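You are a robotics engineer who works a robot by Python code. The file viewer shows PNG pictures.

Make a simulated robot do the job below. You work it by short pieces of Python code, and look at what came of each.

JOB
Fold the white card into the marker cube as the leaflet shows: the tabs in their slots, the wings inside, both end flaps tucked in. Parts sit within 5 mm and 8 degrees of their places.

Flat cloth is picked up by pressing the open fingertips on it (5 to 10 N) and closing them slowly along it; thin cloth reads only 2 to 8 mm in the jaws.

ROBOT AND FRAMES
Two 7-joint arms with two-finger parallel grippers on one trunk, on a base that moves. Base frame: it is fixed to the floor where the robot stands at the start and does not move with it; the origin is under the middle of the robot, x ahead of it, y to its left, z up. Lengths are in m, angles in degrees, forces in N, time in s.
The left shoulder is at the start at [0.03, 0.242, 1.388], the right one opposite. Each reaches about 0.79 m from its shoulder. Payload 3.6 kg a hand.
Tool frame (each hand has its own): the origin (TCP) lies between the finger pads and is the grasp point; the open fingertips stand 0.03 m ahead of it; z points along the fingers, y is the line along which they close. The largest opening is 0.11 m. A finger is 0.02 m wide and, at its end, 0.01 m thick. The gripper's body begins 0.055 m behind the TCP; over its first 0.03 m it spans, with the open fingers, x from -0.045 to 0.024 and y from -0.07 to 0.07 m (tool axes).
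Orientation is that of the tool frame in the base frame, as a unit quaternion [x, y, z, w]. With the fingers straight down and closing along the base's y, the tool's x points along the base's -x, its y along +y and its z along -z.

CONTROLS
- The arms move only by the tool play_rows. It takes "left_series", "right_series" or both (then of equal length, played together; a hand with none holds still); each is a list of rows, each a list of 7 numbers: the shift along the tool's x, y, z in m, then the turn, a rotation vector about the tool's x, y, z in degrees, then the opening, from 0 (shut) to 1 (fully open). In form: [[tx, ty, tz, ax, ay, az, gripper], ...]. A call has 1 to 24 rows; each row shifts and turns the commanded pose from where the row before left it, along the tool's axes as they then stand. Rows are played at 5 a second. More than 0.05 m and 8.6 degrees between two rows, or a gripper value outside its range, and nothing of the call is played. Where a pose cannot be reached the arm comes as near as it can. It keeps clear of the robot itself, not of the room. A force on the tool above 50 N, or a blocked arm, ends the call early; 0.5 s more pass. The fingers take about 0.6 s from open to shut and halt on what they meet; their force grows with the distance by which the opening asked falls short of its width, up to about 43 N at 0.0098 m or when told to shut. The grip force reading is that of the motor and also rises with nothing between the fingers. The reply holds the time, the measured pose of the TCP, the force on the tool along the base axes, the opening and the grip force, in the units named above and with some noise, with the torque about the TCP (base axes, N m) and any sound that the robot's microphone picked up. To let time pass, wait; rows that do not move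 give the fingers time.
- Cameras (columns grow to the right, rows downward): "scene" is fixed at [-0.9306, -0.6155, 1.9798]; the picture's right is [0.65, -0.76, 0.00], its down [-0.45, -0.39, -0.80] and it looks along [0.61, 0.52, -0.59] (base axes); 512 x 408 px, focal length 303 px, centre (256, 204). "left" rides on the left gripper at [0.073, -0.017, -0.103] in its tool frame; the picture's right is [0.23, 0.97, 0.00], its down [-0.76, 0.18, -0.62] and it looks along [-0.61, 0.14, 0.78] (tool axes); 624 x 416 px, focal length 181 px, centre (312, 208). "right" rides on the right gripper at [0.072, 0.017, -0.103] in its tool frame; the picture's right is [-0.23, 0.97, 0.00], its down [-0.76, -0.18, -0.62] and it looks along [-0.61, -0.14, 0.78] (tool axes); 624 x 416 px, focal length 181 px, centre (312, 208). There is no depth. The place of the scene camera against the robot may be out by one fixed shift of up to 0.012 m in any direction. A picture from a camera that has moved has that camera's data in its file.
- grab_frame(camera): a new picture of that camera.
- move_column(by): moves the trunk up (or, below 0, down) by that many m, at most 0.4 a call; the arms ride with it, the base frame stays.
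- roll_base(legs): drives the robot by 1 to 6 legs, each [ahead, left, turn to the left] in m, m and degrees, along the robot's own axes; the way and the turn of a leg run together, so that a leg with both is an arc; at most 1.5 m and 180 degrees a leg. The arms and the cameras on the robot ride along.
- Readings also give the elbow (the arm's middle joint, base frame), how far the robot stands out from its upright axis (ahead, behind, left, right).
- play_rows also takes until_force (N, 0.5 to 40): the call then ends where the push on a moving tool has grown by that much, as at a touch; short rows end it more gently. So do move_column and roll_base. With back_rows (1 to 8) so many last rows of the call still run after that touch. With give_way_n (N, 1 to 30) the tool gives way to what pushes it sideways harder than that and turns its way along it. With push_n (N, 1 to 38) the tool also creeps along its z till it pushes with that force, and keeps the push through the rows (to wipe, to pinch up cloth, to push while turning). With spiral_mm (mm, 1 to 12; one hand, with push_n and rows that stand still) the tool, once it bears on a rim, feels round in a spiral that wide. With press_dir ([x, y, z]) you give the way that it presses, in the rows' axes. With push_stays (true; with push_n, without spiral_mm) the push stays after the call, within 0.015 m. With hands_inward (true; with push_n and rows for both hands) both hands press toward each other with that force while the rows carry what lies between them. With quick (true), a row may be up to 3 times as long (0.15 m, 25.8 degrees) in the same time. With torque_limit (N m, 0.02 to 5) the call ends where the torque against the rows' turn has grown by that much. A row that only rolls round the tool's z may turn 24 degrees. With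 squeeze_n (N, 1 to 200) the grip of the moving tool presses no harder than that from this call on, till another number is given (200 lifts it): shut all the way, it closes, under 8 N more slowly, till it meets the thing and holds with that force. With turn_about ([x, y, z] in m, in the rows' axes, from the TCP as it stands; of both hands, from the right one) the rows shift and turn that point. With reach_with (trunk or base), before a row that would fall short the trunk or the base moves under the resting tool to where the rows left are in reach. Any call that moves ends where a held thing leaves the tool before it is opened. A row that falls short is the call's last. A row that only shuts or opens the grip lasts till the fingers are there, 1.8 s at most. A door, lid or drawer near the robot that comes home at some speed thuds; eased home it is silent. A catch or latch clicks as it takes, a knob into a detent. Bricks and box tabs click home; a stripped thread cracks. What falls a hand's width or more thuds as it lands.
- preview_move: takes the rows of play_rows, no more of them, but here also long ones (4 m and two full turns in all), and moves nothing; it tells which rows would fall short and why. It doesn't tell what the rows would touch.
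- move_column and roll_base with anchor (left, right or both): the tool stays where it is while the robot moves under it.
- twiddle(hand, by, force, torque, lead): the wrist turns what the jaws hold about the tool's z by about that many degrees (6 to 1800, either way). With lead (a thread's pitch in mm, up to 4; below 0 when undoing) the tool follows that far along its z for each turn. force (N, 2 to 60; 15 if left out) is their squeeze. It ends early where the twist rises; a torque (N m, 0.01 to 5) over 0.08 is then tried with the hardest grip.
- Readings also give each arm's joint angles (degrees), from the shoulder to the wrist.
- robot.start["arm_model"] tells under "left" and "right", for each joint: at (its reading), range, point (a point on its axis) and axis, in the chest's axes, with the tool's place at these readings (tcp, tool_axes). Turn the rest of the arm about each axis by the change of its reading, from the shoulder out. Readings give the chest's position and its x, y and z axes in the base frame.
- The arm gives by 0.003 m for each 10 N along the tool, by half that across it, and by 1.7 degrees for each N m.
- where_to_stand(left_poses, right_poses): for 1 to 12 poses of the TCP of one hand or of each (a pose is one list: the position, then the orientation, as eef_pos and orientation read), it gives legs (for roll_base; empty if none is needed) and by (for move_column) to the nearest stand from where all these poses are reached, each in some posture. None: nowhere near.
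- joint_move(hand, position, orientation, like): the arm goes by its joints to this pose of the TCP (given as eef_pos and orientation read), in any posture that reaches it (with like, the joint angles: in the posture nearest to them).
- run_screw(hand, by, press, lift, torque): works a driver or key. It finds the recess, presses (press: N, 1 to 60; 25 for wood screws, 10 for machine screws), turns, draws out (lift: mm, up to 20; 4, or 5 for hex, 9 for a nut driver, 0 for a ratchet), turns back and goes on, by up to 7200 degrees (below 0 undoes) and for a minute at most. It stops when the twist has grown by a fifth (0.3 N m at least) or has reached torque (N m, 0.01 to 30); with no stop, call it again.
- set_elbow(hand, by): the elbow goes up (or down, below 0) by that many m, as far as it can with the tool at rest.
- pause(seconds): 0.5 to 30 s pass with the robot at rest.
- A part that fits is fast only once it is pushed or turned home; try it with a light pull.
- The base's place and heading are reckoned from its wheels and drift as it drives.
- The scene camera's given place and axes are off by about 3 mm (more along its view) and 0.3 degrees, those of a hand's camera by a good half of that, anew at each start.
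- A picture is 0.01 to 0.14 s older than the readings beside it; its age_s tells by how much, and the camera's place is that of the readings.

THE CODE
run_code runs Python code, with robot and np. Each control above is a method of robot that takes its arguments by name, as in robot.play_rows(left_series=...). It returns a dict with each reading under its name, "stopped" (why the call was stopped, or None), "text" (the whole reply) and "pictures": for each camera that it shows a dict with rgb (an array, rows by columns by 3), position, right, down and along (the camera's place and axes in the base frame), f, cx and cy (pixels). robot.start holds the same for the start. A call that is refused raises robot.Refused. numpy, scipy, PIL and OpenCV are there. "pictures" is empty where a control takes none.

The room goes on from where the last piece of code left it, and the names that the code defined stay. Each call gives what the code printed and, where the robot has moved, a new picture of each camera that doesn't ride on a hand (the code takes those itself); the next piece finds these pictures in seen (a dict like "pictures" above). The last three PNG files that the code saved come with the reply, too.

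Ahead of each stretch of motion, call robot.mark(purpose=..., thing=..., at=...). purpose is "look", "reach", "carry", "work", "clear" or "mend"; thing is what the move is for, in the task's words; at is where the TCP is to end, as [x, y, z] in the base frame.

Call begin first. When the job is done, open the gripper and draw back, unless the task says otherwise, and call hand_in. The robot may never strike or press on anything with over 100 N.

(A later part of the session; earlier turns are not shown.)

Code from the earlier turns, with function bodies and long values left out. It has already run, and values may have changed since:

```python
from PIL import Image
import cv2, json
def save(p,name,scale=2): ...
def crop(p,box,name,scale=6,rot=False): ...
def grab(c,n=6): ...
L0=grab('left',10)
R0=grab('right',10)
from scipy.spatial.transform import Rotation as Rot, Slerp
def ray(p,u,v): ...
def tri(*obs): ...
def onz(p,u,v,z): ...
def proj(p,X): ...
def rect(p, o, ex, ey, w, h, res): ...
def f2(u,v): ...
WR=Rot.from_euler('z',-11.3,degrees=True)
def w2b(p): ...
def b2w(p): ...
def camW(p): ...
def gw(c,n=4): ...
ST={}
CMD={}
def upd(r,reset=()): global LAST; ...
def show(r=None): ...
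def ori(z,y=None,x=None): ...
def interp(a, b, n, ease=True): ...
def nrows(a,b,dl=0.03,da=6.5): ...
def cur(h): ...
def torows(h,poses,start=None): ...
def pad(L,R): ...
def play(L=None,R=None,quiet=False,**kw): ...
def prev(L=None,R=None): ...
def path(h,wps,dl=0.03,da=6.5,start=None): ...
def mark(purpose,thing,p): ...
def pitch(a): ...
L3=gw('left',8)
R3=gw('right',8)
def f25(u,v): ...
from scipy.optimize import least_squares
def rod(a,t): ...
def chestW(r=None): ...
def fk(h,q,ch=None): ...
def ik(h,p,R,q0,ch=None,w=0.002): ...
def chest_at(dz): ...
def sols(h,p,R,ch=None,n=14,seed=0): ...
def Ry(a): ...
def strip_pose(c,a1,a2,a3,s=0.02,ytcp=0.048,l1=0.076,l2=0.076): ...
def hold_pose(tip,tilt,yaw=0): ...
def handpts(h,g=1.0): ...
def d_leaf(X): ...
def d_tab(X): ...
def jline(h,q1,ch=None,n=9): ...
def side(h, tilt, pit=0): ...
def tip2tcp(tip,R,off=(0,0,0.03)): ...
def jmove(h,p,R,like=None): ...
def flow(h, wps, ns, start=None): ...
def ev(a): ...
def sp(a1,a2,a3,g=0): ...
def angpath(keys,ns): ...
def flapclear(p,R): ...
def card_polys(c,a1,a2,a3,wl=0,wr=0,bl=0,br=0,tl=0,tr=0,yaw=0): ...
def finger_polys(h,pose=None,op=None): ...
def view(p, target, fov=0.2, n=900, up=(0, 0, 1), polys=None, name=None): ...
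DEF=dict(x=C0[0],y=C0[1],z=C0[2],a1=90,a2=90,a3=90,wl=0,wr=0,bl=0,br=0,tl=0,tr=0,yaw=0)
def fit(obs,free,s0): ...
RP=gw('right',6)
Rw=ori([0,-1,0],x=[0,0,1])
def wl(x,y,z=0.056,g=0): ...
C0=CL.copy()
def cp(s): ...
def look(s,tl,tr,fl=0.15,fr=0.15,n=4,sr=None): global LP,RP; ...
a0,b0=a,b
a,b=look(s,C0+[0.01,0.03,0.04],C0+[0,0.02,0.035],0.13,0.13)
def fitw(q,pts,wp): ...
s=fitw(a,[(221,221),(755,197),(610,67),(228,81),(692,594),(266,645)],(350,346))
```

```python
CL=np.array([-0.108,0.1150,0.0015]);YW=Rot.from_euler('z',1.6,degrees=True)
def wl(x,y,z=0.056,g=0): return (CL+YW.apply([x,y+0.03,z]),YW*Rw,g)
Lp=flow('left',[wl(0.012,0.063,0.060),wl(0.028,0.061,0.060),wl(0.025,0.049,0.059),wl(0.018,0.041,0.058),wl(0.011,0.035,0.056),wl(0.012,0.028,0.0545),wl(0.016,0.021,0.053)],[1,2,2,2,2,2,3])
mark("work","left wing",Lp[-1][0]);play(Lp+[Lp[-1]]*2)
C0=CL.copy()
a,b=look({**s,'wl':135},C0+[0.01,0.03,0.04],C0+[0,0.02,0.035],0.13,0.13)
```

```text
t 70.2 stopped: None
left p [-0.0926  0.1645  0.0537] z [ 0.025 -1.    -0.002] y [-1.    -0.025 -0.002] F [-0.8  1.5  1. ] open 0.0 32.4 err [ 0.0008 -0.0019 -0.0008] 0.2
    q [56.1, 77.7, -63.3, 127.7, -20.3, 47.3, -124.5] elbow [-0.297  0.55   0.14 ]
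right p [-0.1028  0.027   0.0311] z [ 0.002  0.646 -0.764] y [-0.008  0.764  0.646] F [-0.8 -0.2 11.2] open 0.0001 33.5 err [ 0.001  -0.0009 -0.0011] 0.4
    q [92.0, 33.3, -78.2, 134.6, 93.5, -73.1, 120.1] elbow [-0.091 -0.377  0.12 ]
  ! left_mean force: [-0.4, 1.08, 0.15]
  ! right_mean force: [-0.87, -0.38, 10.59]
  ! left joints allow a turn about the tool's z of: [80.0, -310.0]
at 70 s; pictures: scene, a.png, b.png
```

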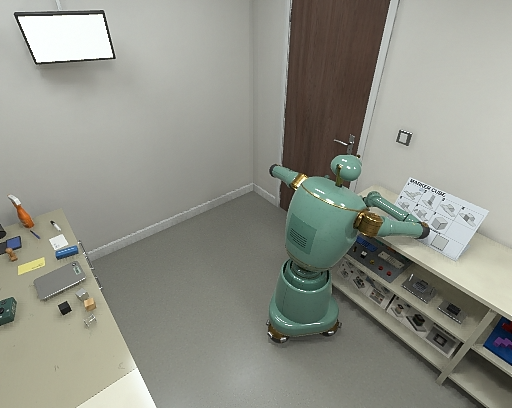

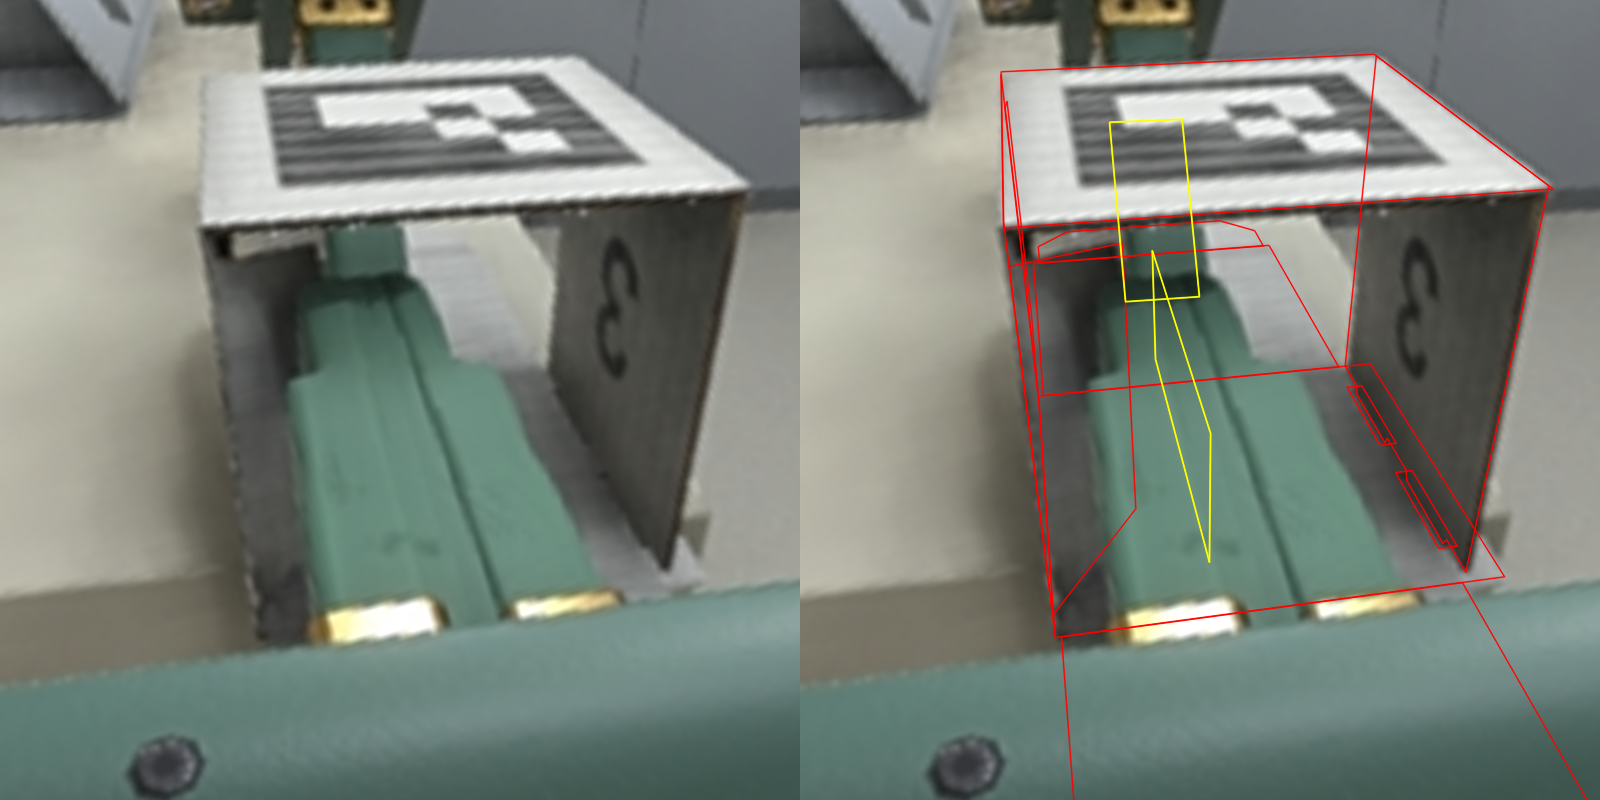

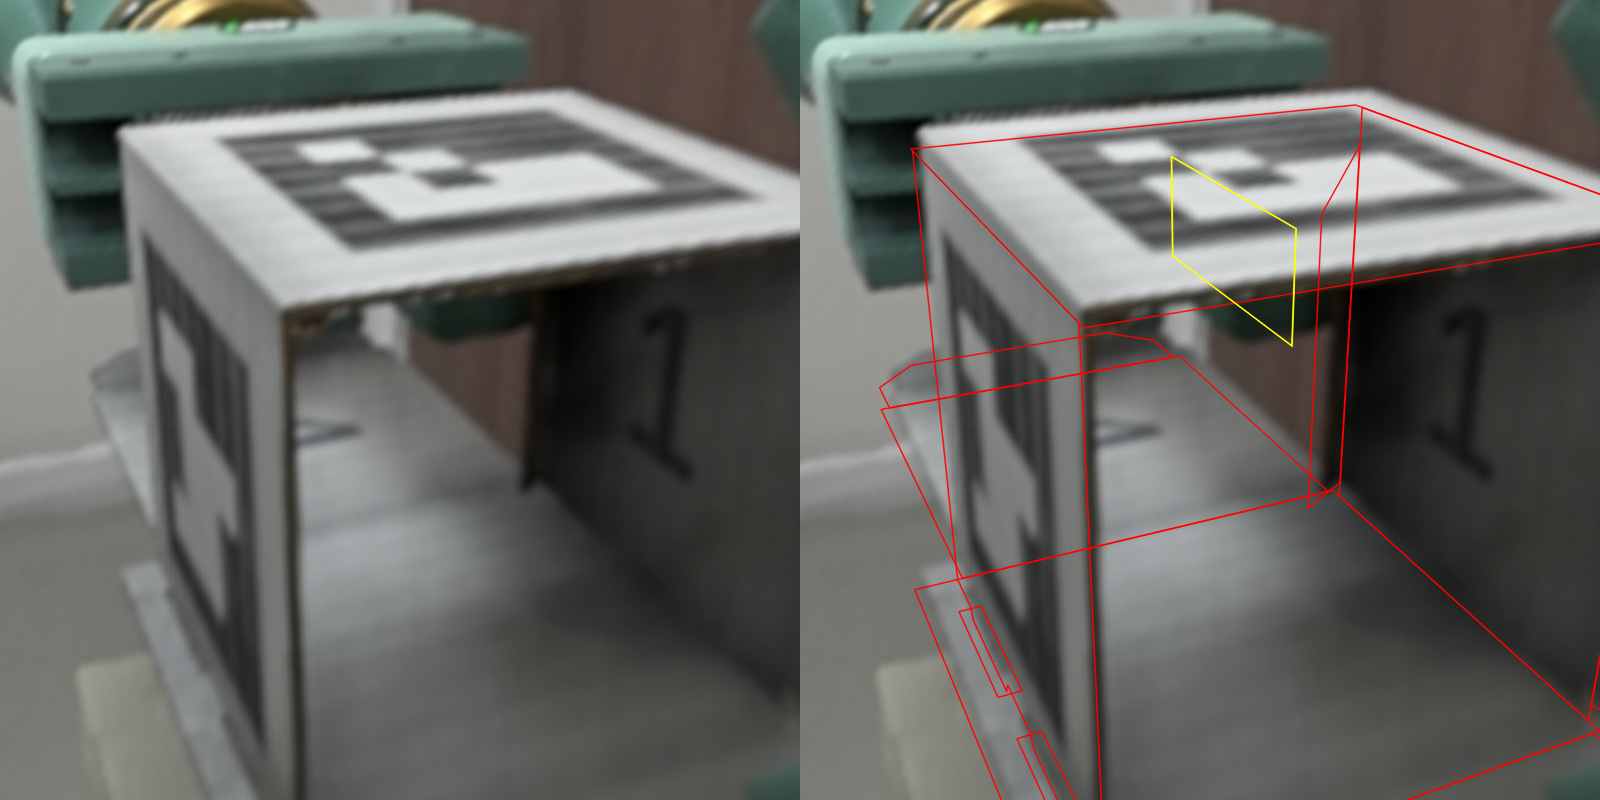

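```python
Lp=flow('left',[wl(0.010,0.033,0.055),wl(0.005,0.050,0.062),wl(0.0,0.064,0.068),wl(0,0.064,0.069,1.0)],[2,2,2,1])
mark("clear","left wing",Lp[-1][0]);play(Lp)
a,b=look({**s,'wl':90},C0+[0.0,0.03,0.04],C0+[0,0.0,0.035],0.14,0.16)
```

```text
t 72.1 stopped: None
left p [-0.11    0.2072  0.0702] z [ 0.027 -1.    -0.002] y [-1.    -0.027  0.   ] F [-0.3 -0.4 -0.8] open 0.11 3.4 err [ 0.0006 -0.0018 -0.0003] 0.1
    q [53.2, 87.9, -61.2, 128.7, -15.8, 56.5, -132.8] elbow [-0.33   0.561  0.181]
right p [-0.1028  0.027   0.0312] z [ 0.002  0.646 -0.764] y [-0.006  0.764  0.646] F [-0.9  0.8 11.5] open 0.0001 33.2 err [ 0.001  -0.0009 -0.001 ] 0.4
    q [92.0, 33.3, -78.2, 134.6, 93.5, -73.1, 120.1] elbow [-0.091 -0.377  0.12 ]
  ! left joints allow a turn about the tool's z of: [40.0, -300.0]
at 72 s; pictures: scene, a.png, b.png
```

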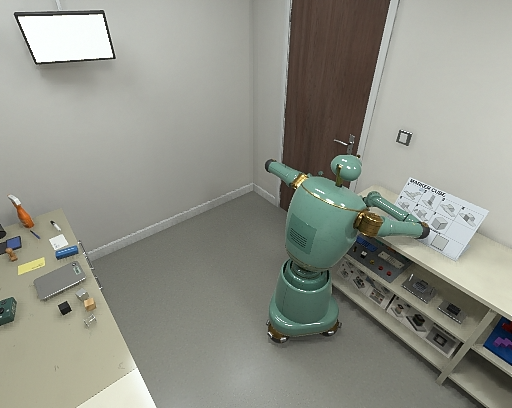

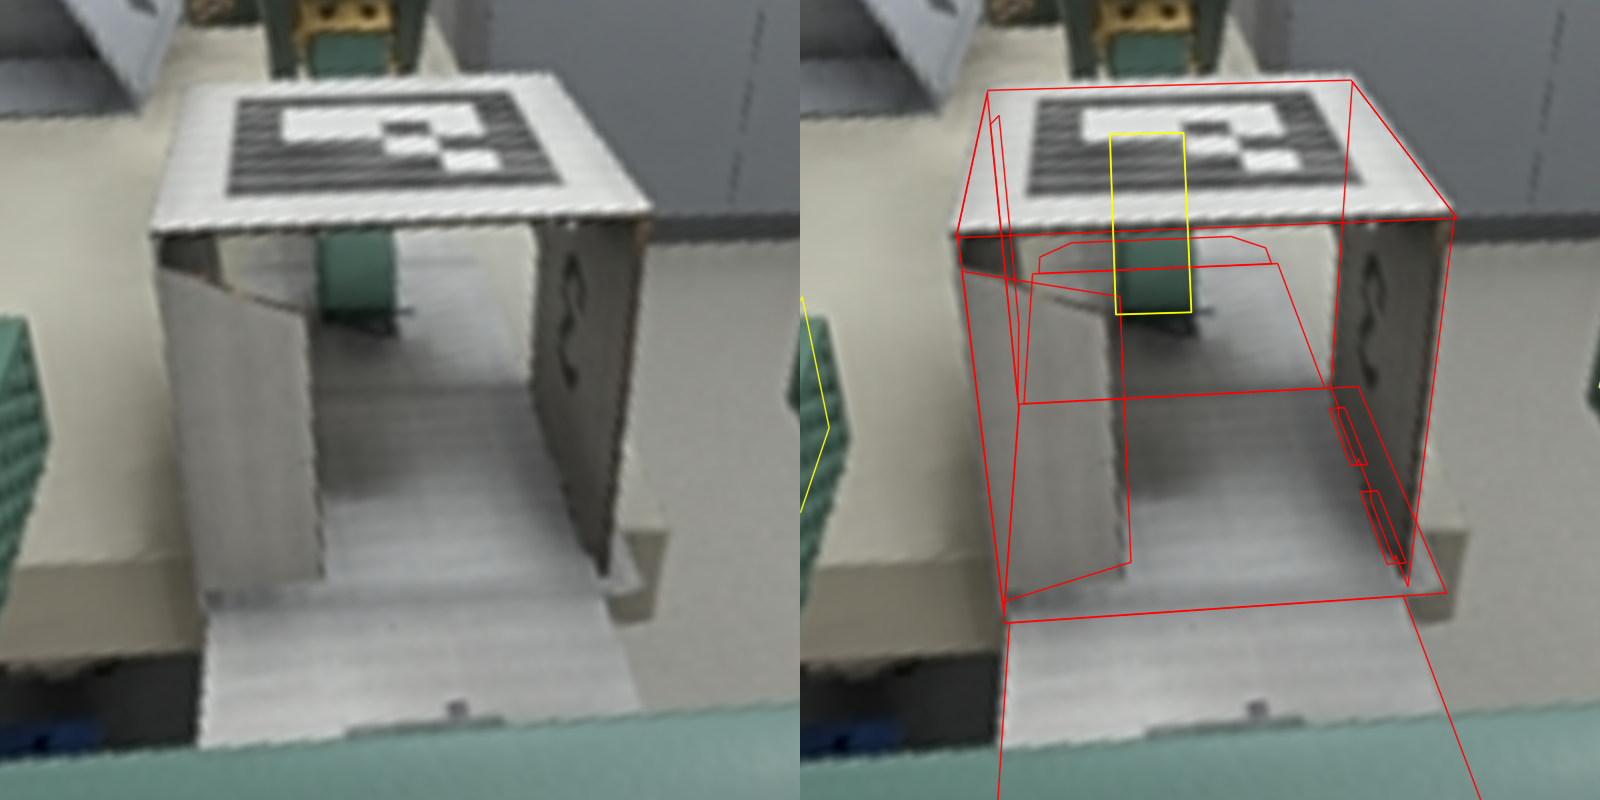

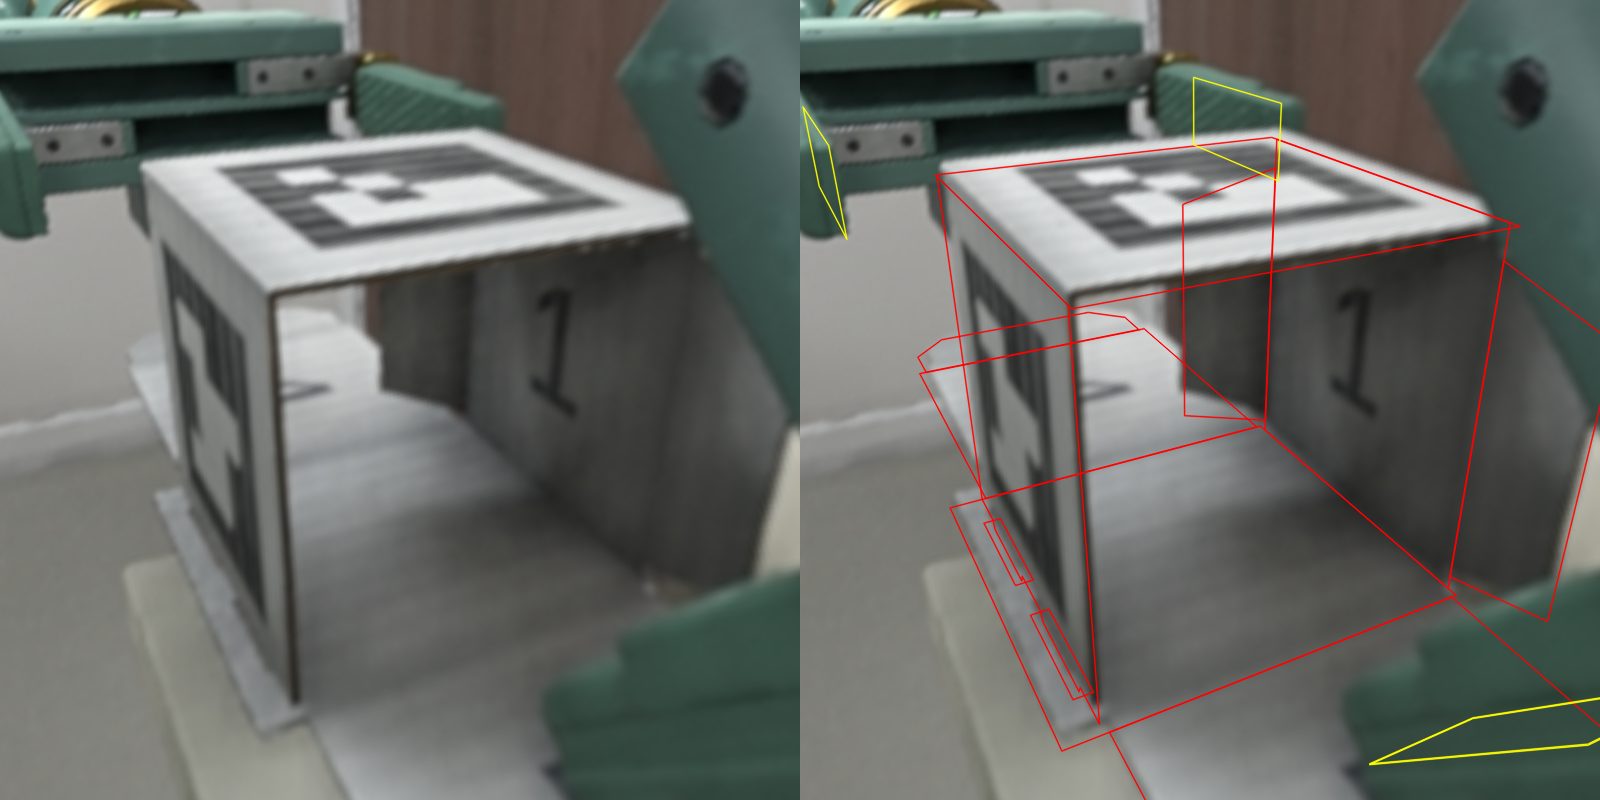

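```python
s=fitw(a,[(152,234),(654,211),(552,73),(185,86),(604,574),(203,617)],(305,314))
a,b=look(s,C0+[0.0,0.03,0.04],C0+[0,0.0,0.035],0.14,0.16)
Image.fromarray(a['im']).save('a.png');import os;os.remove('b.png')
```

```text
{'x': -0.1077, 'y': 0.1135, 'z': 0.0016, 'yaw': 1.7146, 'roll': -0.3731} res [ 3. -2. -0.  1. -4.  0.  0. -3.  1.  4. -1. -2.]
{'wl': 68.4109} res [4. 3.]
at 72 s; pictures: a.png
```

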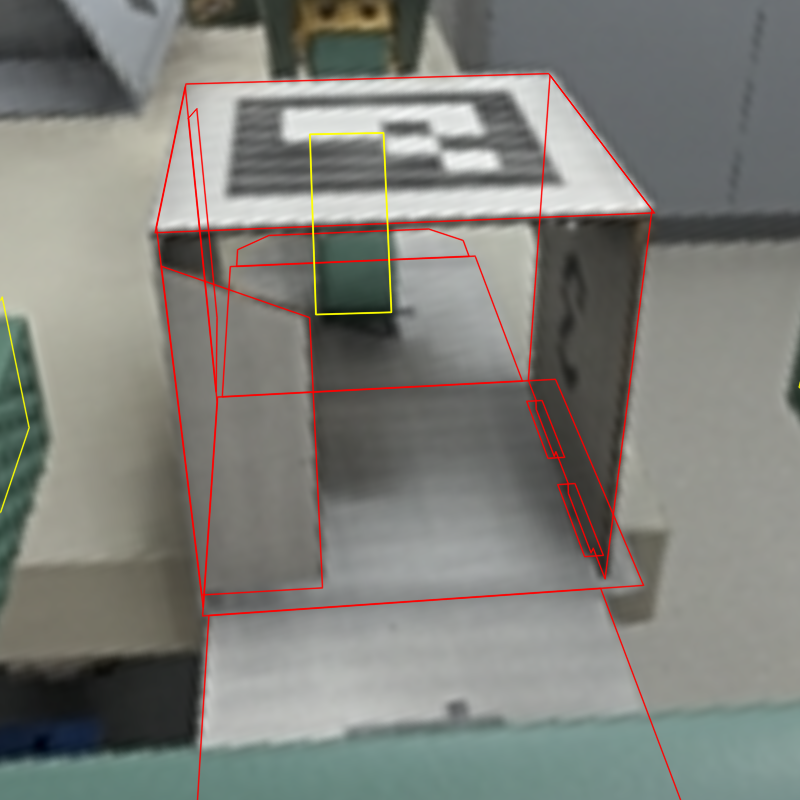

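```python
CL=np.array([-0.1077,0.1140,0.0016])
Lp=interp(cur('left'),wl(0,0.003,0.070,0.86),5)
mark("reach","card sleeve",Lp[-1][0]);play(Lp,quiet=True)
play([wl(0,0.003,0.070,0.0)],squeeze_n=14)
p,R,_=cur('right');CMD['right']=(ST['right'][0],R)
Rp=interp(cur('right'),(ST['right'][0]+[0,-0.012,0.025],R,0),3)
mark("clear","right end flap",Rp[-1][0]);play(None,Rp)
a,b=look(s,C0+[0.0,0.0,0.04],C0+[0,-0.02,0.035],0.16,0.2)
```

```text
t 75.1 stopped: None
left p [-0.1075  0.1462  0.0714] z [ 0.026 -1.     0.003] y [-1.    -0.026  0.001] F [-0.5  1.2  1.2] open 0.0777 12.3 err [ 0.0011 -0.0008 -0.0002] 0.2
    q [55.1, 77.8, -61.2, 133.4, -19.7, 41.1, -120.2] elbow [-0.294  0.552  0.137]
right p [-0.1026  0.027   0.0312] z [ 0.004  0.644 -0.765] y [-0.007  0.765  0.644] F [-1.3 -0.2 11.3] open 0.0001 33.0 err [ 0.0012 -0.0009 -0.001 ] 0.3
    q [92.0, 33.3, -78.2, 134.5, 93.6, -73.1, 119.9] elbow [-0.091 -0.377  0.12 ]
  ! left_mean force: [-0.05, 0.09, 0.07]
  ! right_mean force: [-0.75, -0.25, 10.96]
  ! left joints allow a turn about the tool's z of: [90.0, -310.0]
t 76.2 stopped: None
left p [-0.1077  0.1464  0.0714] z [ 0.032 -0.999  0.001] y [-0.999 -0.032  0.001] F [0.6 0.  0.3] open 0.0777 11.7 err [ 0.0009 -0.0005 -0.0002] 0.2
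    q [54.9, 77.9, -61.1, 133.6, -19.3, 40.7, -120.4] elbow [-0.298  0.549  0.141]
right p [-0.1035  0.0154  0.0533] z [-0.001  0.641 -0.768] y [-0.005  0.768  0.641] F [0.1 0.2 0.2] open 0.0001 33.5 err [-0.0009  0.0004 -0.0029] 0.6
    q [95.4, 35.4, -76.4, 135.9, 99.0, -73.8, 120.0] elbow [-0.088 -0.389  0.143]
  ! right joints allow a turn about the tool's z of: [50.0, -300.0]
at 76 s; pictures: scene, a.png, b.png
```

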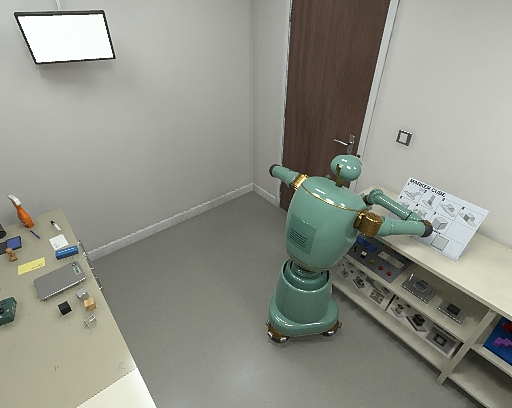

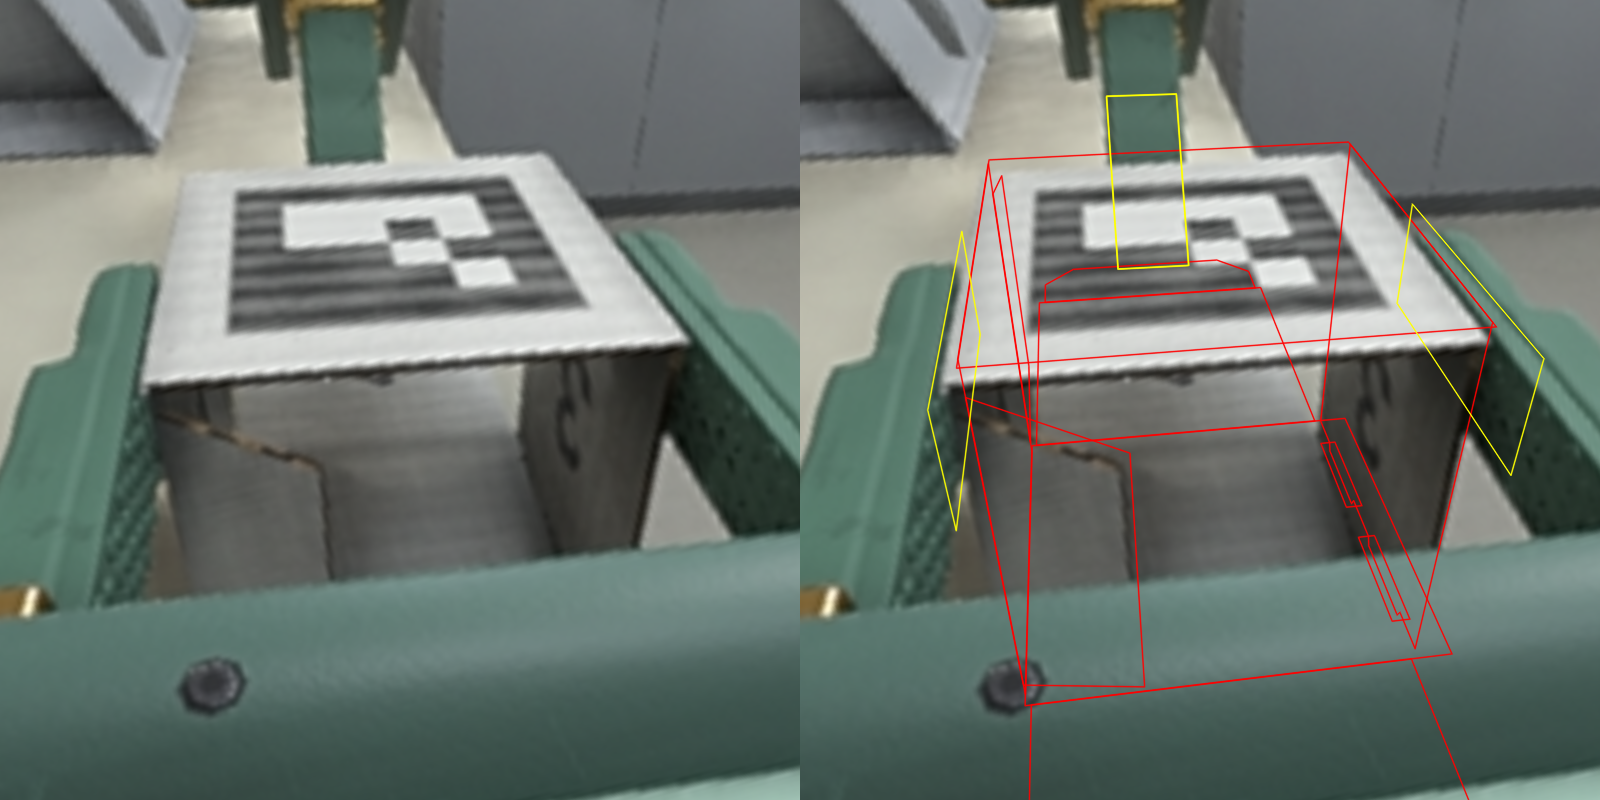

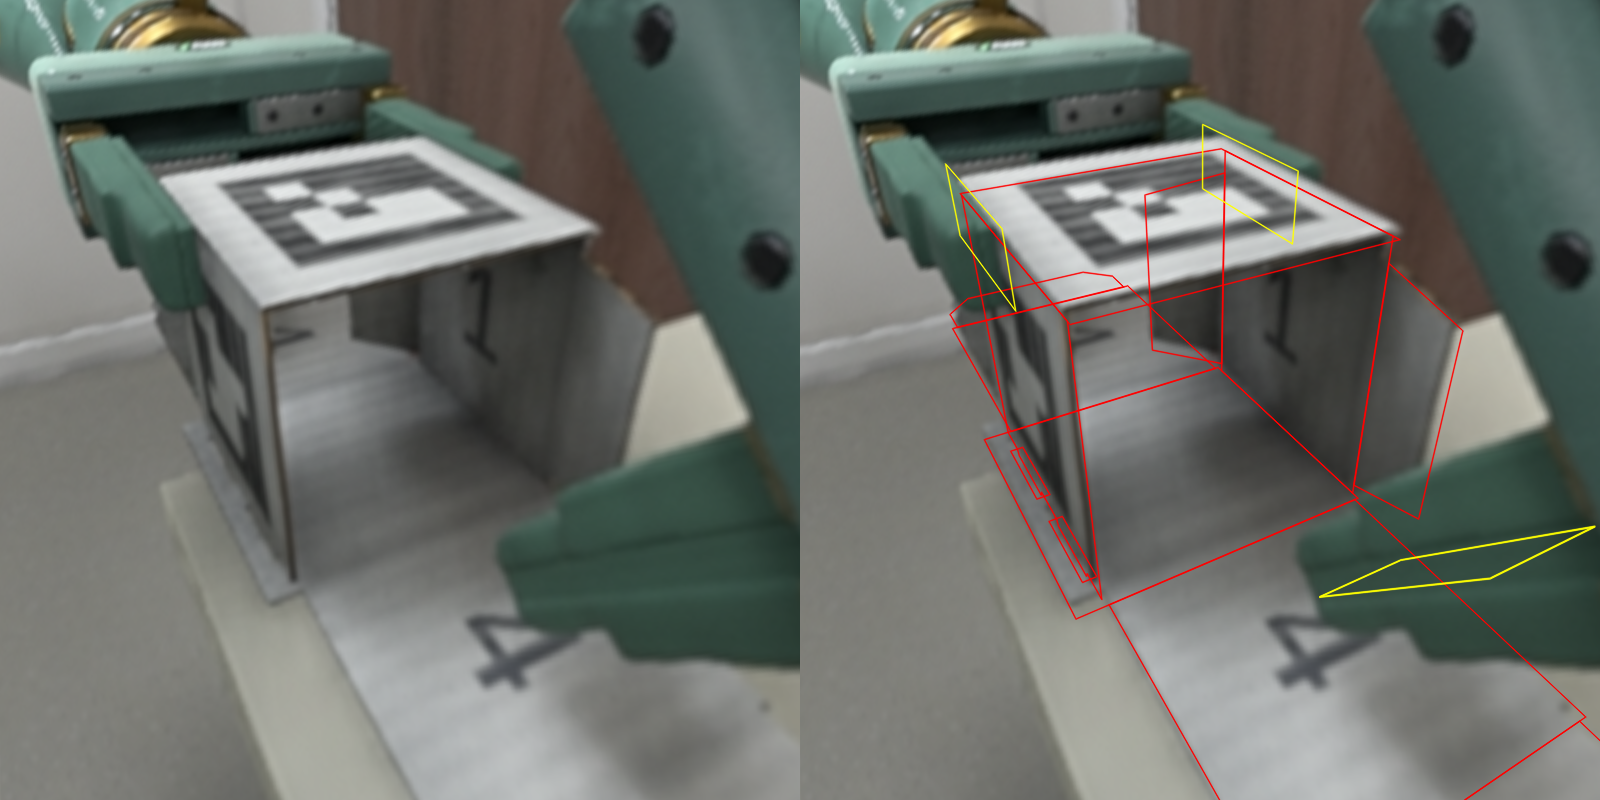

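```python
def camT(p,pose):
    q=dict(p);P,R=pose[:2];q['position']=R.inv().apply(p['position']-P)
    for k in ['right','down','along']: q[k]=R.inv().apply(p[k])
    return q
CT={'left':camT(LP,ST['left']),'right':camT(RP,ST['right'])}
rows=[]
for h,img in (('left',L3),('right',R3)):
    print(h,CT[h]['position'],CT[h]['along'])
    q=dict(CT[h]);q['rgb']=255*(img['rgb']/255)**0.6;ims=[]
    for sy in (1,-1):
        im=rect(q,[0.025,sy*0.055,-0.03],[0,0,1],[-1,0,0],0.075,0.05,0.0001).copy()
        cv2.rectangle(im,(0,150),(600,350),(255,255,0),1);ims.append(im)
    rows.append(np.hstack(ims))
Image.fromarray(np.vstack(rows)).save('a.png')
```

```text
left [ 0.0709 -0.0183 -0.1053] [-0.6062  0.1443  0.7821]
right [ 0.0729  0.0178 -0.1022] [-0.6073 -0.1415  0.7818]
at 76 s; pictures: a.png
```

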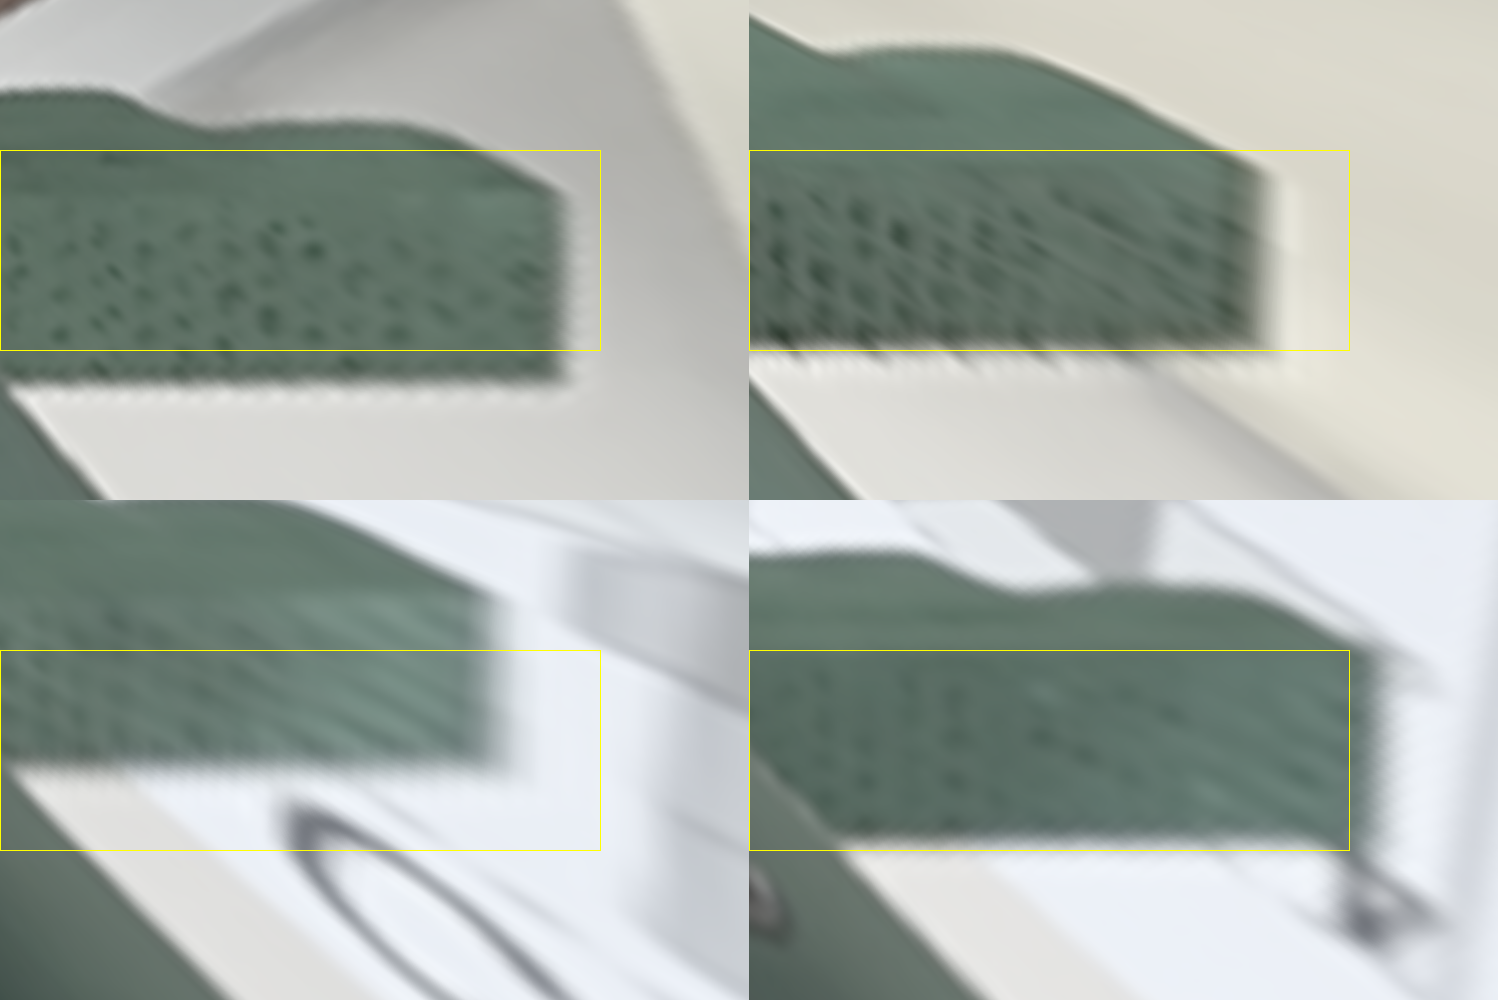

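```python
st0={h:(b2w(robot.start[h+'_eef_pos']),WR.inv()*Rot.from_quat(robot.start[h+'_orientation'])) for h in CT}
CT0={'left':camT(camW(L0),st0['left']),'right':camT(camW(R0),st0['right'])}
clk={'left':[(1,565,193),(1,567,382),(-1,518,172),(-1,520,350)],'right':[(1,495,97),(1,497,270),(-1,632,152),(-1,632,338)]}
DC={}
for h in CT:
    uv=np.array([proj(CT[h],[0.025-v*1e-4,sy*0.055,-0.03+u*1e-4]) for sy,u,v in clk[h]])
    def f(d):
        q=dict(CT0[h]);q['position']=q['position']+d[:3]
        return (proj(q,np.array([[d[3],.055,.03],[-d[3],.055,.03],[d[3],-.055,.03],[-d[3],-.055,.03]]))-uv).ravel()
    o=least_squares(f,[0,0,0,0.009],x_scale=0.001);DC[h]=o.x[:3];print(h,CT0[h]['position'],o.x,o.fun.round(2))
for i in range(3):
    r=robot.grab_frame(camera='left');print(b2w(r['pictures']['left']['position']),[k for k in r])
print(LP['position'],ST['left'][0]+ST['left'][1].apply(CT0['left']['position']))
```

```text
left [ 0.0729 -0.0147 -0.104 ] [ 0.0008 -0.0025  0.0037  0.0092] [-0.12  0.1   0.12 -0.07  0.03 -0.13 -0.03  0.11]
right [ 0.0734  0.0193 -0.1024] [-0.0033 -0.0035  0.002   0.0091] [-0.16 -0.42 -0.04 -0.59  0.08  0.48  0.15  0.64]
[-0.0927  0.2523  0.1422] ['stopped', 'text', 'taken', 'pictures']
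[-0.0927  0.2523  0.1422] ['stopped', 'text', 'taken', 'pictures']
[-0.0927  0.2523  0.1422] ['stopped', 'text', 'taken', 'pictures']
[-0.0927  0.2523  0.1422] [-0.0963  0.2509  0.1442]
at 76 s; pictures: none, as the robot has not moved
```

```python
MNT={'left':np.array([0.0737,-0.0172,-0.1012]),'right':np.array([0.0701,0.0158,-0.1012])}
def fixcam(h,p):
    q=dict(p);P,R=ST[h];q['given']=p['position'];q['position']=P+R.apply(MNT[h]);return q
for h,q,obs in (('left',a,[('2',0,143,386),('2',1,690,340),('2',2,547,153),('2',3,185,172),('3',10,521,430),('base',3,233,450)]),
                ('right',b,[('2',0,420,138),('2',1,163,182),('2',2,265,310),('2',3,598,233),('3',10,294,581),('base',2,272,604),('base',1,184,429),('base',3,553,484)])):
    for qq in (q,fixcam(h,q)):
        print(h,qq['position']);fit([(qq,*o) for o in obs],['x','y','z','yaw','roll'],DEF)
```

```text
left [-0.0927  0.2523  0.1422]
{'x': -0.1066, 'y': 0.1153, 'z': 0.0001, 'yaw': 1.0056, 'roll': -0.3423} res [ 2. -3. -0.  4.  0. -1.  1. -3. -2.  0. -3.  3.]
left [-0.0937  0.2482  0.145 ]
{'x': -0.1076, 'y': 0.1112, 'z': 0.0029, 'yaw': 1.0056, 'roll': -0.3423} res [ 2. -3. -0.  4.  0. -1.  1. -3. -2.  0. -3.  3.]
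right [-0.1764 -0.0367  0.143 ]
{'x': -0.1067, 'y': 0.1171, 'z': 0.003, 'yaw': 1.0595, 'roll': 0.2345} res [ 1.  1. -2. -1.  1.  1. -3. -2.  3.  3. -1. -2.  0. -3. -0.  4.]
right [-0.1736 -0.0376  0.1409]
{'x': -0.1039, 'y': 0.1162, 'z': 0.001, 'yaw': 1.0595, 'roll': 0.2345} res [ 1.  1. -2. -1.  1.  1. -3. -2.  3.  3. -1. -2.  0. -3. -0.  4.]
at 76 s; pictures: none, as the robot has not moved
```

```python
mark("carry","card sleeve",ST['left'][0]+[0,0,0.12])
pl0=ST['left'][0].copy();pr0=ST['right'][0].copy()
r=robot.move_column(by=0.12);upd(r,('left','right'));show();print(chestW()[0])
C0=np.array([-0.105,0.116,0.122])
def Rpsi(h,psi,cam):
    # hand in the y-z plane; psi: 0 level from its own side, 90 from above; cam: 'up','near','far'
    s=1 if h=='left' else -1;a=np.radians(psi);z=-np.array([0,s*np.cos(a),np.sin(a)])
    return ori(z,x={'near':[-1,0,0],'far':[1,0,0],'up':[0,-s*np.sin(a),np.cos(a)]}[cam])
def chk(h,poses,q=None):
    q=np.array(LAST[h+'_joint angles']) if q is None else q;a=cur(h)
    for p,R in poses:
        em=0
        for w in interp(a,(p,R,0),4,False):
            q,e=ik(h,w[0],w[1],q);em=max(e,em)
        a=(p,R,0);pts=fk(h,q)[2]
        print(q.round(0),round(em,2),'elbow',pts[3].round(2),'leaf',(d_leaf(pts[3:6]).min()-0.06).round(3),d_leaf(p+R.apply(handpts(h,0.2))).min().round(3))
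def tipP(h,u,z,psi,cam,x=0,c=None):
    s=1 if h=='left' else -1;R=Rpsi(h,psi,cam);return (tip2tcp((C0 if c is None else c)+[x,s*(u+0.0387),z],R),R)
chk('right',[tipP('right',0.02,0.055,0,'up',0.055),tipP('right',-0.017,0.055,0,'up',0.016),tipP('right',0.11,0,0,'far'),tipP('right',0.075,0.004,95,'far'),tipP('right',0.07,0.004,0,'far'),tipP('right',0.02,0.07,35,'far'),tipP('right',-0.02,0.06,45,'up')])
print();c2=C0+[0,-0.06,0]
chk('left',[tipP('left',0.11,0,0,'far',c=c2),tipP('left',0.075,0.004,95,'far',c=c2),tipP('left',0.07,0.004,0,'far',c=c2),tipP('left',0.02,0.07,35,'far',c=c2),tipP('left',-0.02,0.06,20,'up',c=c2)])
```

```text
t 78.2 stopped: None
left p [-0.1064  0.1453  0.1881] z [ 0.023 -1.    -0.   ] y [-1.    -0.023 -0.002] F [-0.1  0.6 -0.6] open 0.0777 11.8 err [0. 0. 0.] 0.0
    q [31.6, 63.1, -35.8, 123.1, -45.0, 51.2, -99.2] elbow [-0.334  0.519  0.19 ]
right p [-0.1029  0.0153  0.1719] z [-0.006  0.64  -0.768] y [-0.001  0.768  0.64 ] F [ 0.4 -0.3 -0.2] open 0.0001 33.1 err [0. 0. 0.] 0.0
    q [94.0, 36.1, -83.8, 125.4, 104.4, -64.6, 106.1] elbow [-0.137 -0.395  0.296]
[-0.4258  0.009   0.3315]
[ 59.  39. -64. 110. 144. -33. 112.] 0.0 elbow [-0.21 -0.41  0.16] leaf 0.052 0.06
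[ 60.  36. -71. 116. 130. -22. 119.] 0.0 elbow [-0.2  -0.39  0.16] leaf 0.088 0.106
[ 45.  56. -65. 119. 164. -34. 172.] 2.04 elbow [-0.29 -0.48  0.17] leaf 0.083 0.041
[ 136.    3. -147.  144.  164.   47.  172.] 25.47 elbow [-0.13 -0.23  0.48] leaf 0.226 0.181
[ 53.  51. -73. 118. 164. -29. 172.] 15.7 elbow [-0.25 -0.46  0.17] leaf 0.079 0.048
[ 118.   37. -126.  137.  164.   19.  172.] 9.0 elbow [-0.15 -0.4   0.38] leaf 0.182 0.146
[ 140.   15. -128.  121.  143.  -10.  153.] 4.81 elbow [-0.15 -0.29  0.5 ] leaf 0.204 0.174

[ 35.  72. -51. 107. -33.  71. -42.] 0.0 elbow [-0.35  0.54  0.23] leaf 0.532 0.374
[ 102.   41.  -87.  127. -129.  121.   45.] 0.0 elbow [-0.16  0.44  0.33] leaf 0.334 0.284
[ 33.  68. -47. 111. -36.  63. -34.] 0.0 elbow [-0.34  0.53  0.21] leaf 0.493 0.337
[ 72.  66. -58. 130. -83.  63.  36.] 0.0 elbow [-0.27  0.53  0.27] leaf 0.444 0.305
[ 55.  60. -51. 129. -77.  51. -61.] 0.0 elbow [-0.28  0.51  0.21] leaf 0.417 0.268
at 78 s; pictures: scene
```

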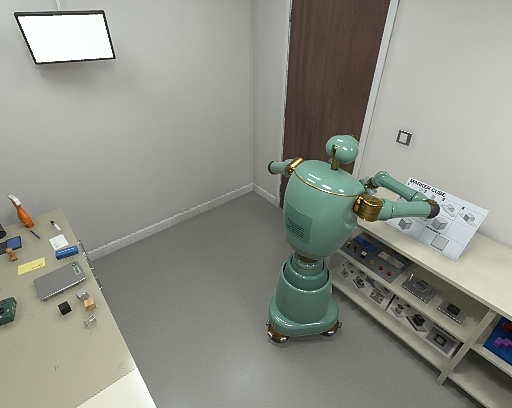

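```python
for cy in (0.116,0.15):
  c2=np.array([-0.105,cy,0.122]);print(cy)
  chk('right',[tipP('right',0.02,0.055,0,'near',0.055,c2),tipP('right',-0.017,0.055,0,'near',0.016,c2),tipP('right',0.11,0,0,'near',0,c2),tipP('right',0.075,0.004,45,'near',0,c2),tipP('right',0.075,0.004,95,'near',0,c2),tipP('right',0.07,0.004,0,'near',0,c2),tipP('right',0.02,0.07,35,'near',0,c2),tipP('right',-0.02,0.06,20,'up',0,c2)])
for P in (tipP('right',0.11,0,0,'near'),tipP('right',0.11,0,0,'far'),tipP('right',0.075,0.004,95,'far')):
    print()
    for q in sols('right',*P,n=10): print(q.round(0),fk('right',q)[2][3].round(2))
```

```text
0.116
[ 48.  33. -50. 110. 130. -43.  37.] 0.0 elbow [-0.23 -0.38  0.12] leaf 0.052 0.065
[ 48.  31. -56. 116. 116. -34.  45.] 0.0 elbow [-0.23 -0.37  0.11] leaf 0.088 0.106
[ 26.  45. -36. 117. 142. -53.  24.] 0.0 elbow [-0.32 -0.44  0.11] leaf 0.072 0.056
[ 68.  41. -61. 129. 103. -76.  99.] 0.0 elbow [-0.19 -0.42  0.2 ] leaf 0.152 0.107
[ 108.   12.  -93.  110.  132. -111.  134.] 0.0 elbow [-0.1  -0.27  0.36] leaf 0.18 0.165
[ 25.  36. -35. 117. 129. -54.  34.] 0.0 elbow [-0.32 -0.4   0.08] leaf 0.074 0.058
[ 68.  32. -55. 127. 102. -75. 104.] 0.0 elbow [-0.16 -0.38  0.19] leaf 0.142 0.147
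[ 112.   33. -116.  124.  113.    2.  152.] 0.01 elbow [-0.13 -0.38  0.37] leaf 0.144 0.135
0.15
[ 50.  28. -53. 108. 124. -40.  40.] 0.0 elbow [-0.21 -0.36  0.11] leaf 0.054 0.072
[ 51.  26. -60. 114. 109. -31.  49.] 0.0 elbow [-0.21 -0.35  0.11] leaf 0.098 0.119
[ 29.  41. -41. 117. 135. -49.  26.] 0.0 elbow [-0.31 -0.42  0.1 ] leaf 0.072 0.056
[ 71.  35. -66. 126.  99. -75. 104.] 0.0 elbow [-0.17 -0.39  0.2 ] leaf 0.141 0.124
[ 109.    6.  -94.  104.  132. -110.  133.] 0.0 elbow [-0.09 -0.23  0.37] leaf 0.183 0.186
[ 28.  32. -40. 117. 123. -51.  36.] 0.0 elbow [-0.3  -0.38  0.07] leaf 0.074 0.069
[ 70.  26. -58. 124.  98. -75. 108.] 0.0 elbow [-0.15 -0.34  0.19] leaf 0.132 0.16
[ 115.   24. -119.  121.  122.    8.  145.] 0.01 elbow [-0.11 -0.34  0.38] leaf 0.154 0.159

[  93.   54. -122.  117.   21.   42.  107.] [-0.21 -0.47  0.28]
[-66. 141.  28. 117.  44.  62.  79.] [-0.15 -0.42  0.36]
[  90.   56. -118.  117. -142.  -40.  -48.] [-0.21 -0.47  0.27]
[ 15.  28. -17. 117. 131. -75.  42.] [-0.36 -0.37  0.05]

[  83.   57. -109.  117.   10.   38.  -61.] [-0.22 -0.48  0.26]
[  12.   13.   -5.  117.  128.  -95. -126.] [-0.37 -0.3   0.02]
[ 19.  37. -25. 117. -80.  64.  -0.] [-0.34 -0.41  0.08]
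[ 18.  35. -24. 117. -82.  66.  -0.] [-0.35 -0.4   0.07]
[ 21.  39. -28. 117. -76.  60.  -1.] [-0.34 -0.42  0.09]
[ 44.  55. -61. 117. -39.  41. -20.] [-0.29 -0.47  0.17]
[  13.   19.   -9.  117.  129.  -88. -130.] [-0.37 -0.33  0.03]

[  99.   12.  -84.  110. -135.  127.   53.] [-0.09 -0.27  0.31]
[ 105.   12.  -90.  110. -124.  116.   59.] [-0.09 -0.27  0.35]
[ 109.   12.  -94.  110. -118.  109.   62.] [-0.1  -0.27  0.37]
[ 108.   12.  -93.  110.  132. -112.  -46.] [-0.1  -0.27  0.36]
at 78 s; pictures: none, as the robot has not moved
```

```python
DEF.update(x=-0.1035,y=0.1155,z=0.119,yaw=0.8,pit=0,wl=70)
C0=np.array([-0.1035,0.1155,0.119])
a,b=look(DEF,C0+[0.0,0.0,0.04],C0+[0,-0.03,0.03],0.16,0.2);os.remove('a.png')
print(RP['position']-fixcam('right',RP)['position'],LP['position']-fixcam('left',LP)['position'])
```

```text
[-0.0027  0.0011  0.001 ] [-0.0002  0.0037 -0.0005]
at 78 s; pictures: b.png
```

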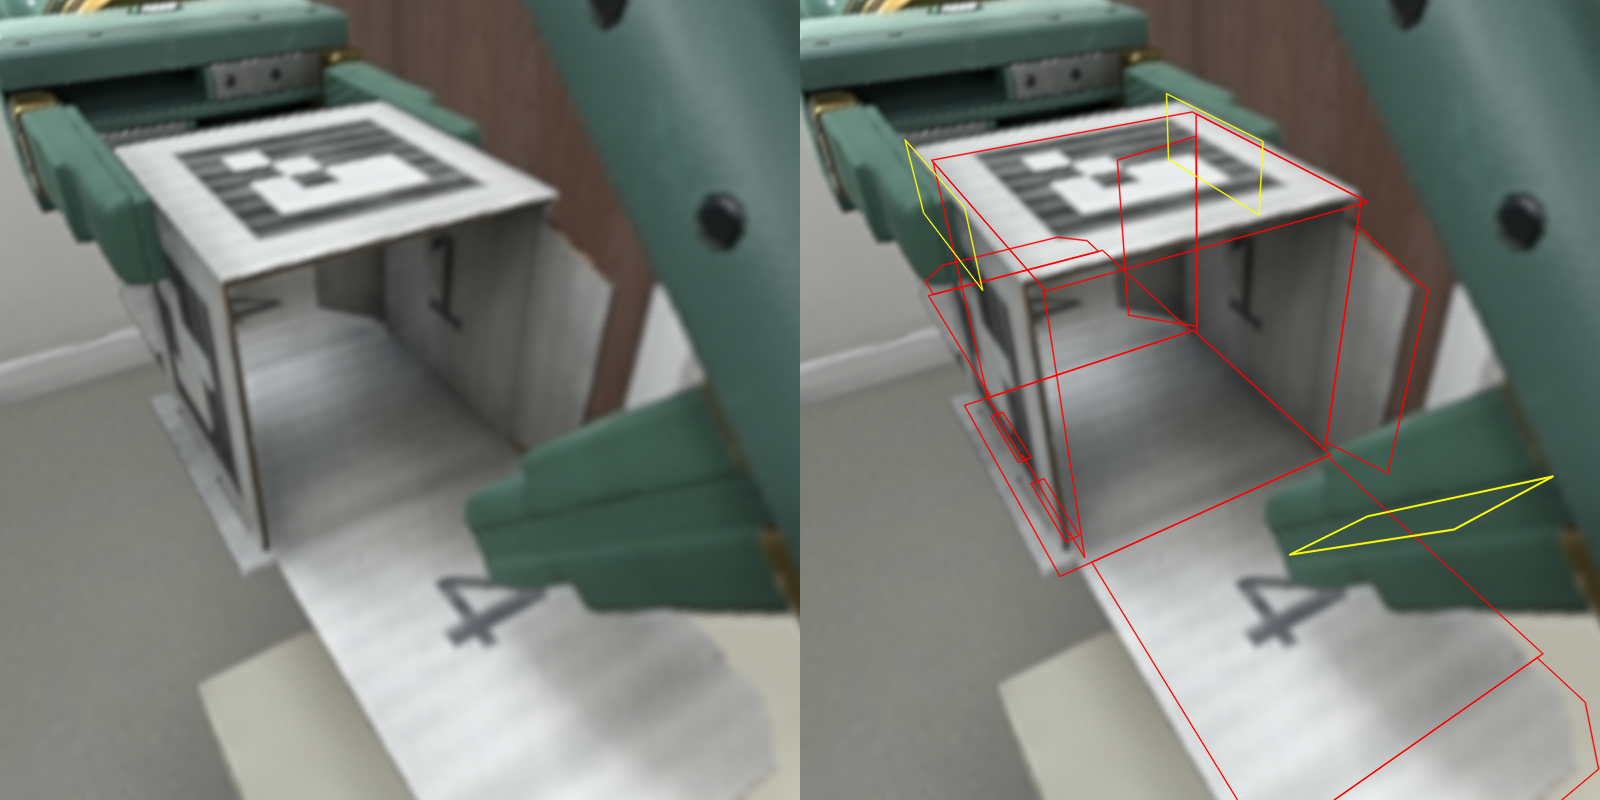

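```python
def gw(c,n=4): return fixcam(c,camW(grab(c,n)))
bb=fixcam('right',b)
sR=fit([(bb,*o) for o in [('2',0,380,103),('2',1,119,150),('2',2,226,283),('2',3,557,195),('3',10,266,549),('base',2,245,574),('base',1,152,399),('base',3,524,453),('w-1',2,613,287)]],['x','y','z','yaw','roll','pit'],DEF)
def cframe(s): return np.array([s['x'],s['y'],s['z']]),Rot.from_euler('xyz',[s['roll'],s['pit'],s['yaw']],degrees=True)
def cpose(h,s,x,u,z,psi,g,cam=None):
    # fingertips' middle at (x,u,z) of the cube: u outward from the end flap's crease
    c,Q=cframe(s);sg=1 if h=='left' else -1;R=Q*Rpsi(h,psi,cam or ('near' if h=='right' else 'far'))
    return (tip2tcp(c+Q.apply([x,sg*(u+0.0387),z]),R),R,g)
def wr(x,y,psi=32): return cpose('right',sR,x,y-0.0387+0.003,0.039,psi,0)
Rp1=flow('right',[wr(0.02,0.071,42),wr(0.054,0.069,35),wr(0.058,0.051)],[3,3,3])
Rp2=flow('right',[wr(0.040,0.047),wr(0.028,0.042),wr(0.013,0.037),wr(0.012,0.028),wr(0.0185,0.0195)],[3,2,2,2,3],start=Rp1[-1])
prev(None,Rp1+Rp2)
```

```text
{'x': -0.1037, 'y': 0.1157, 'z': 0.1201, 'yaw': 0.375, 'roll': 0.3297, 'pit': 0.0295} res [ 3.  1. -2.  1. -1. -0. -1.  1.  3.  3. -1. -2.  1. -0. -4. -2.  3. -1.]
every row is in reach
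at 78 s; pictures: scene
```

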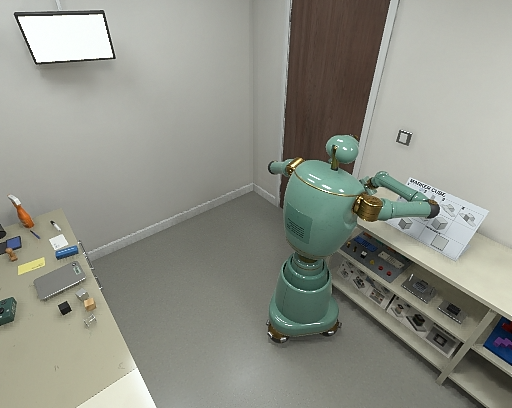

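```python
mark("reach","right wing",Rp1[-1][0]);play(None,Rp1,quiet=True)
mark("work","right wing",Rp2[-1][0]);play(None,Rp2+[Rp2[-1]]*2)
a,b=look({**DEF,'x':-0.1064,'y':0.110,'wr':140},C0+[0.0,0.0,0.04],C0+[0.01,-0.03,0.04],0.16,0.13,sr={**sR,'wr':140});os.remove('a.png')
```

```text
t 83.2 stopped: None
left p [-0.1073  0.1478  0.1906] z [ 0.028 -1.     0.001] y [-1.    -0.028  0.001] F [1.1 0.4 0.2] open 0.0777 11.0 err [-0.0009  0.0026  0.0025] 0.3
    q [31.3, 63.4, -35.6, 123.3, -44.6, 50.7, -99.2] elbow [-0.336  0.524  0.193]
right p [-0.0839  0.0662  0.1764] z [-0.001  0.849 -0.528] y [-0.011  0.528  0.849] F [ 0.1 -0.5  0. ] open 0.0001 33.0 err [ 0.0009 -0.0013  0.0017] 0.6
    q [81.3, 32.5, -77.7, 119.5, 95.2, -48.1, 93.7] elbow [-0.139 -0.376  0.235]
  ! left_mean force: [1.47, 0.68, -0.28]
  ! right_mean force: [-0.75, -0.68, 0.55]
  ! right joints allow a turn about the tool's z of: [80.0, -260.0]
at 83 s; pictures: scene, b.png
```

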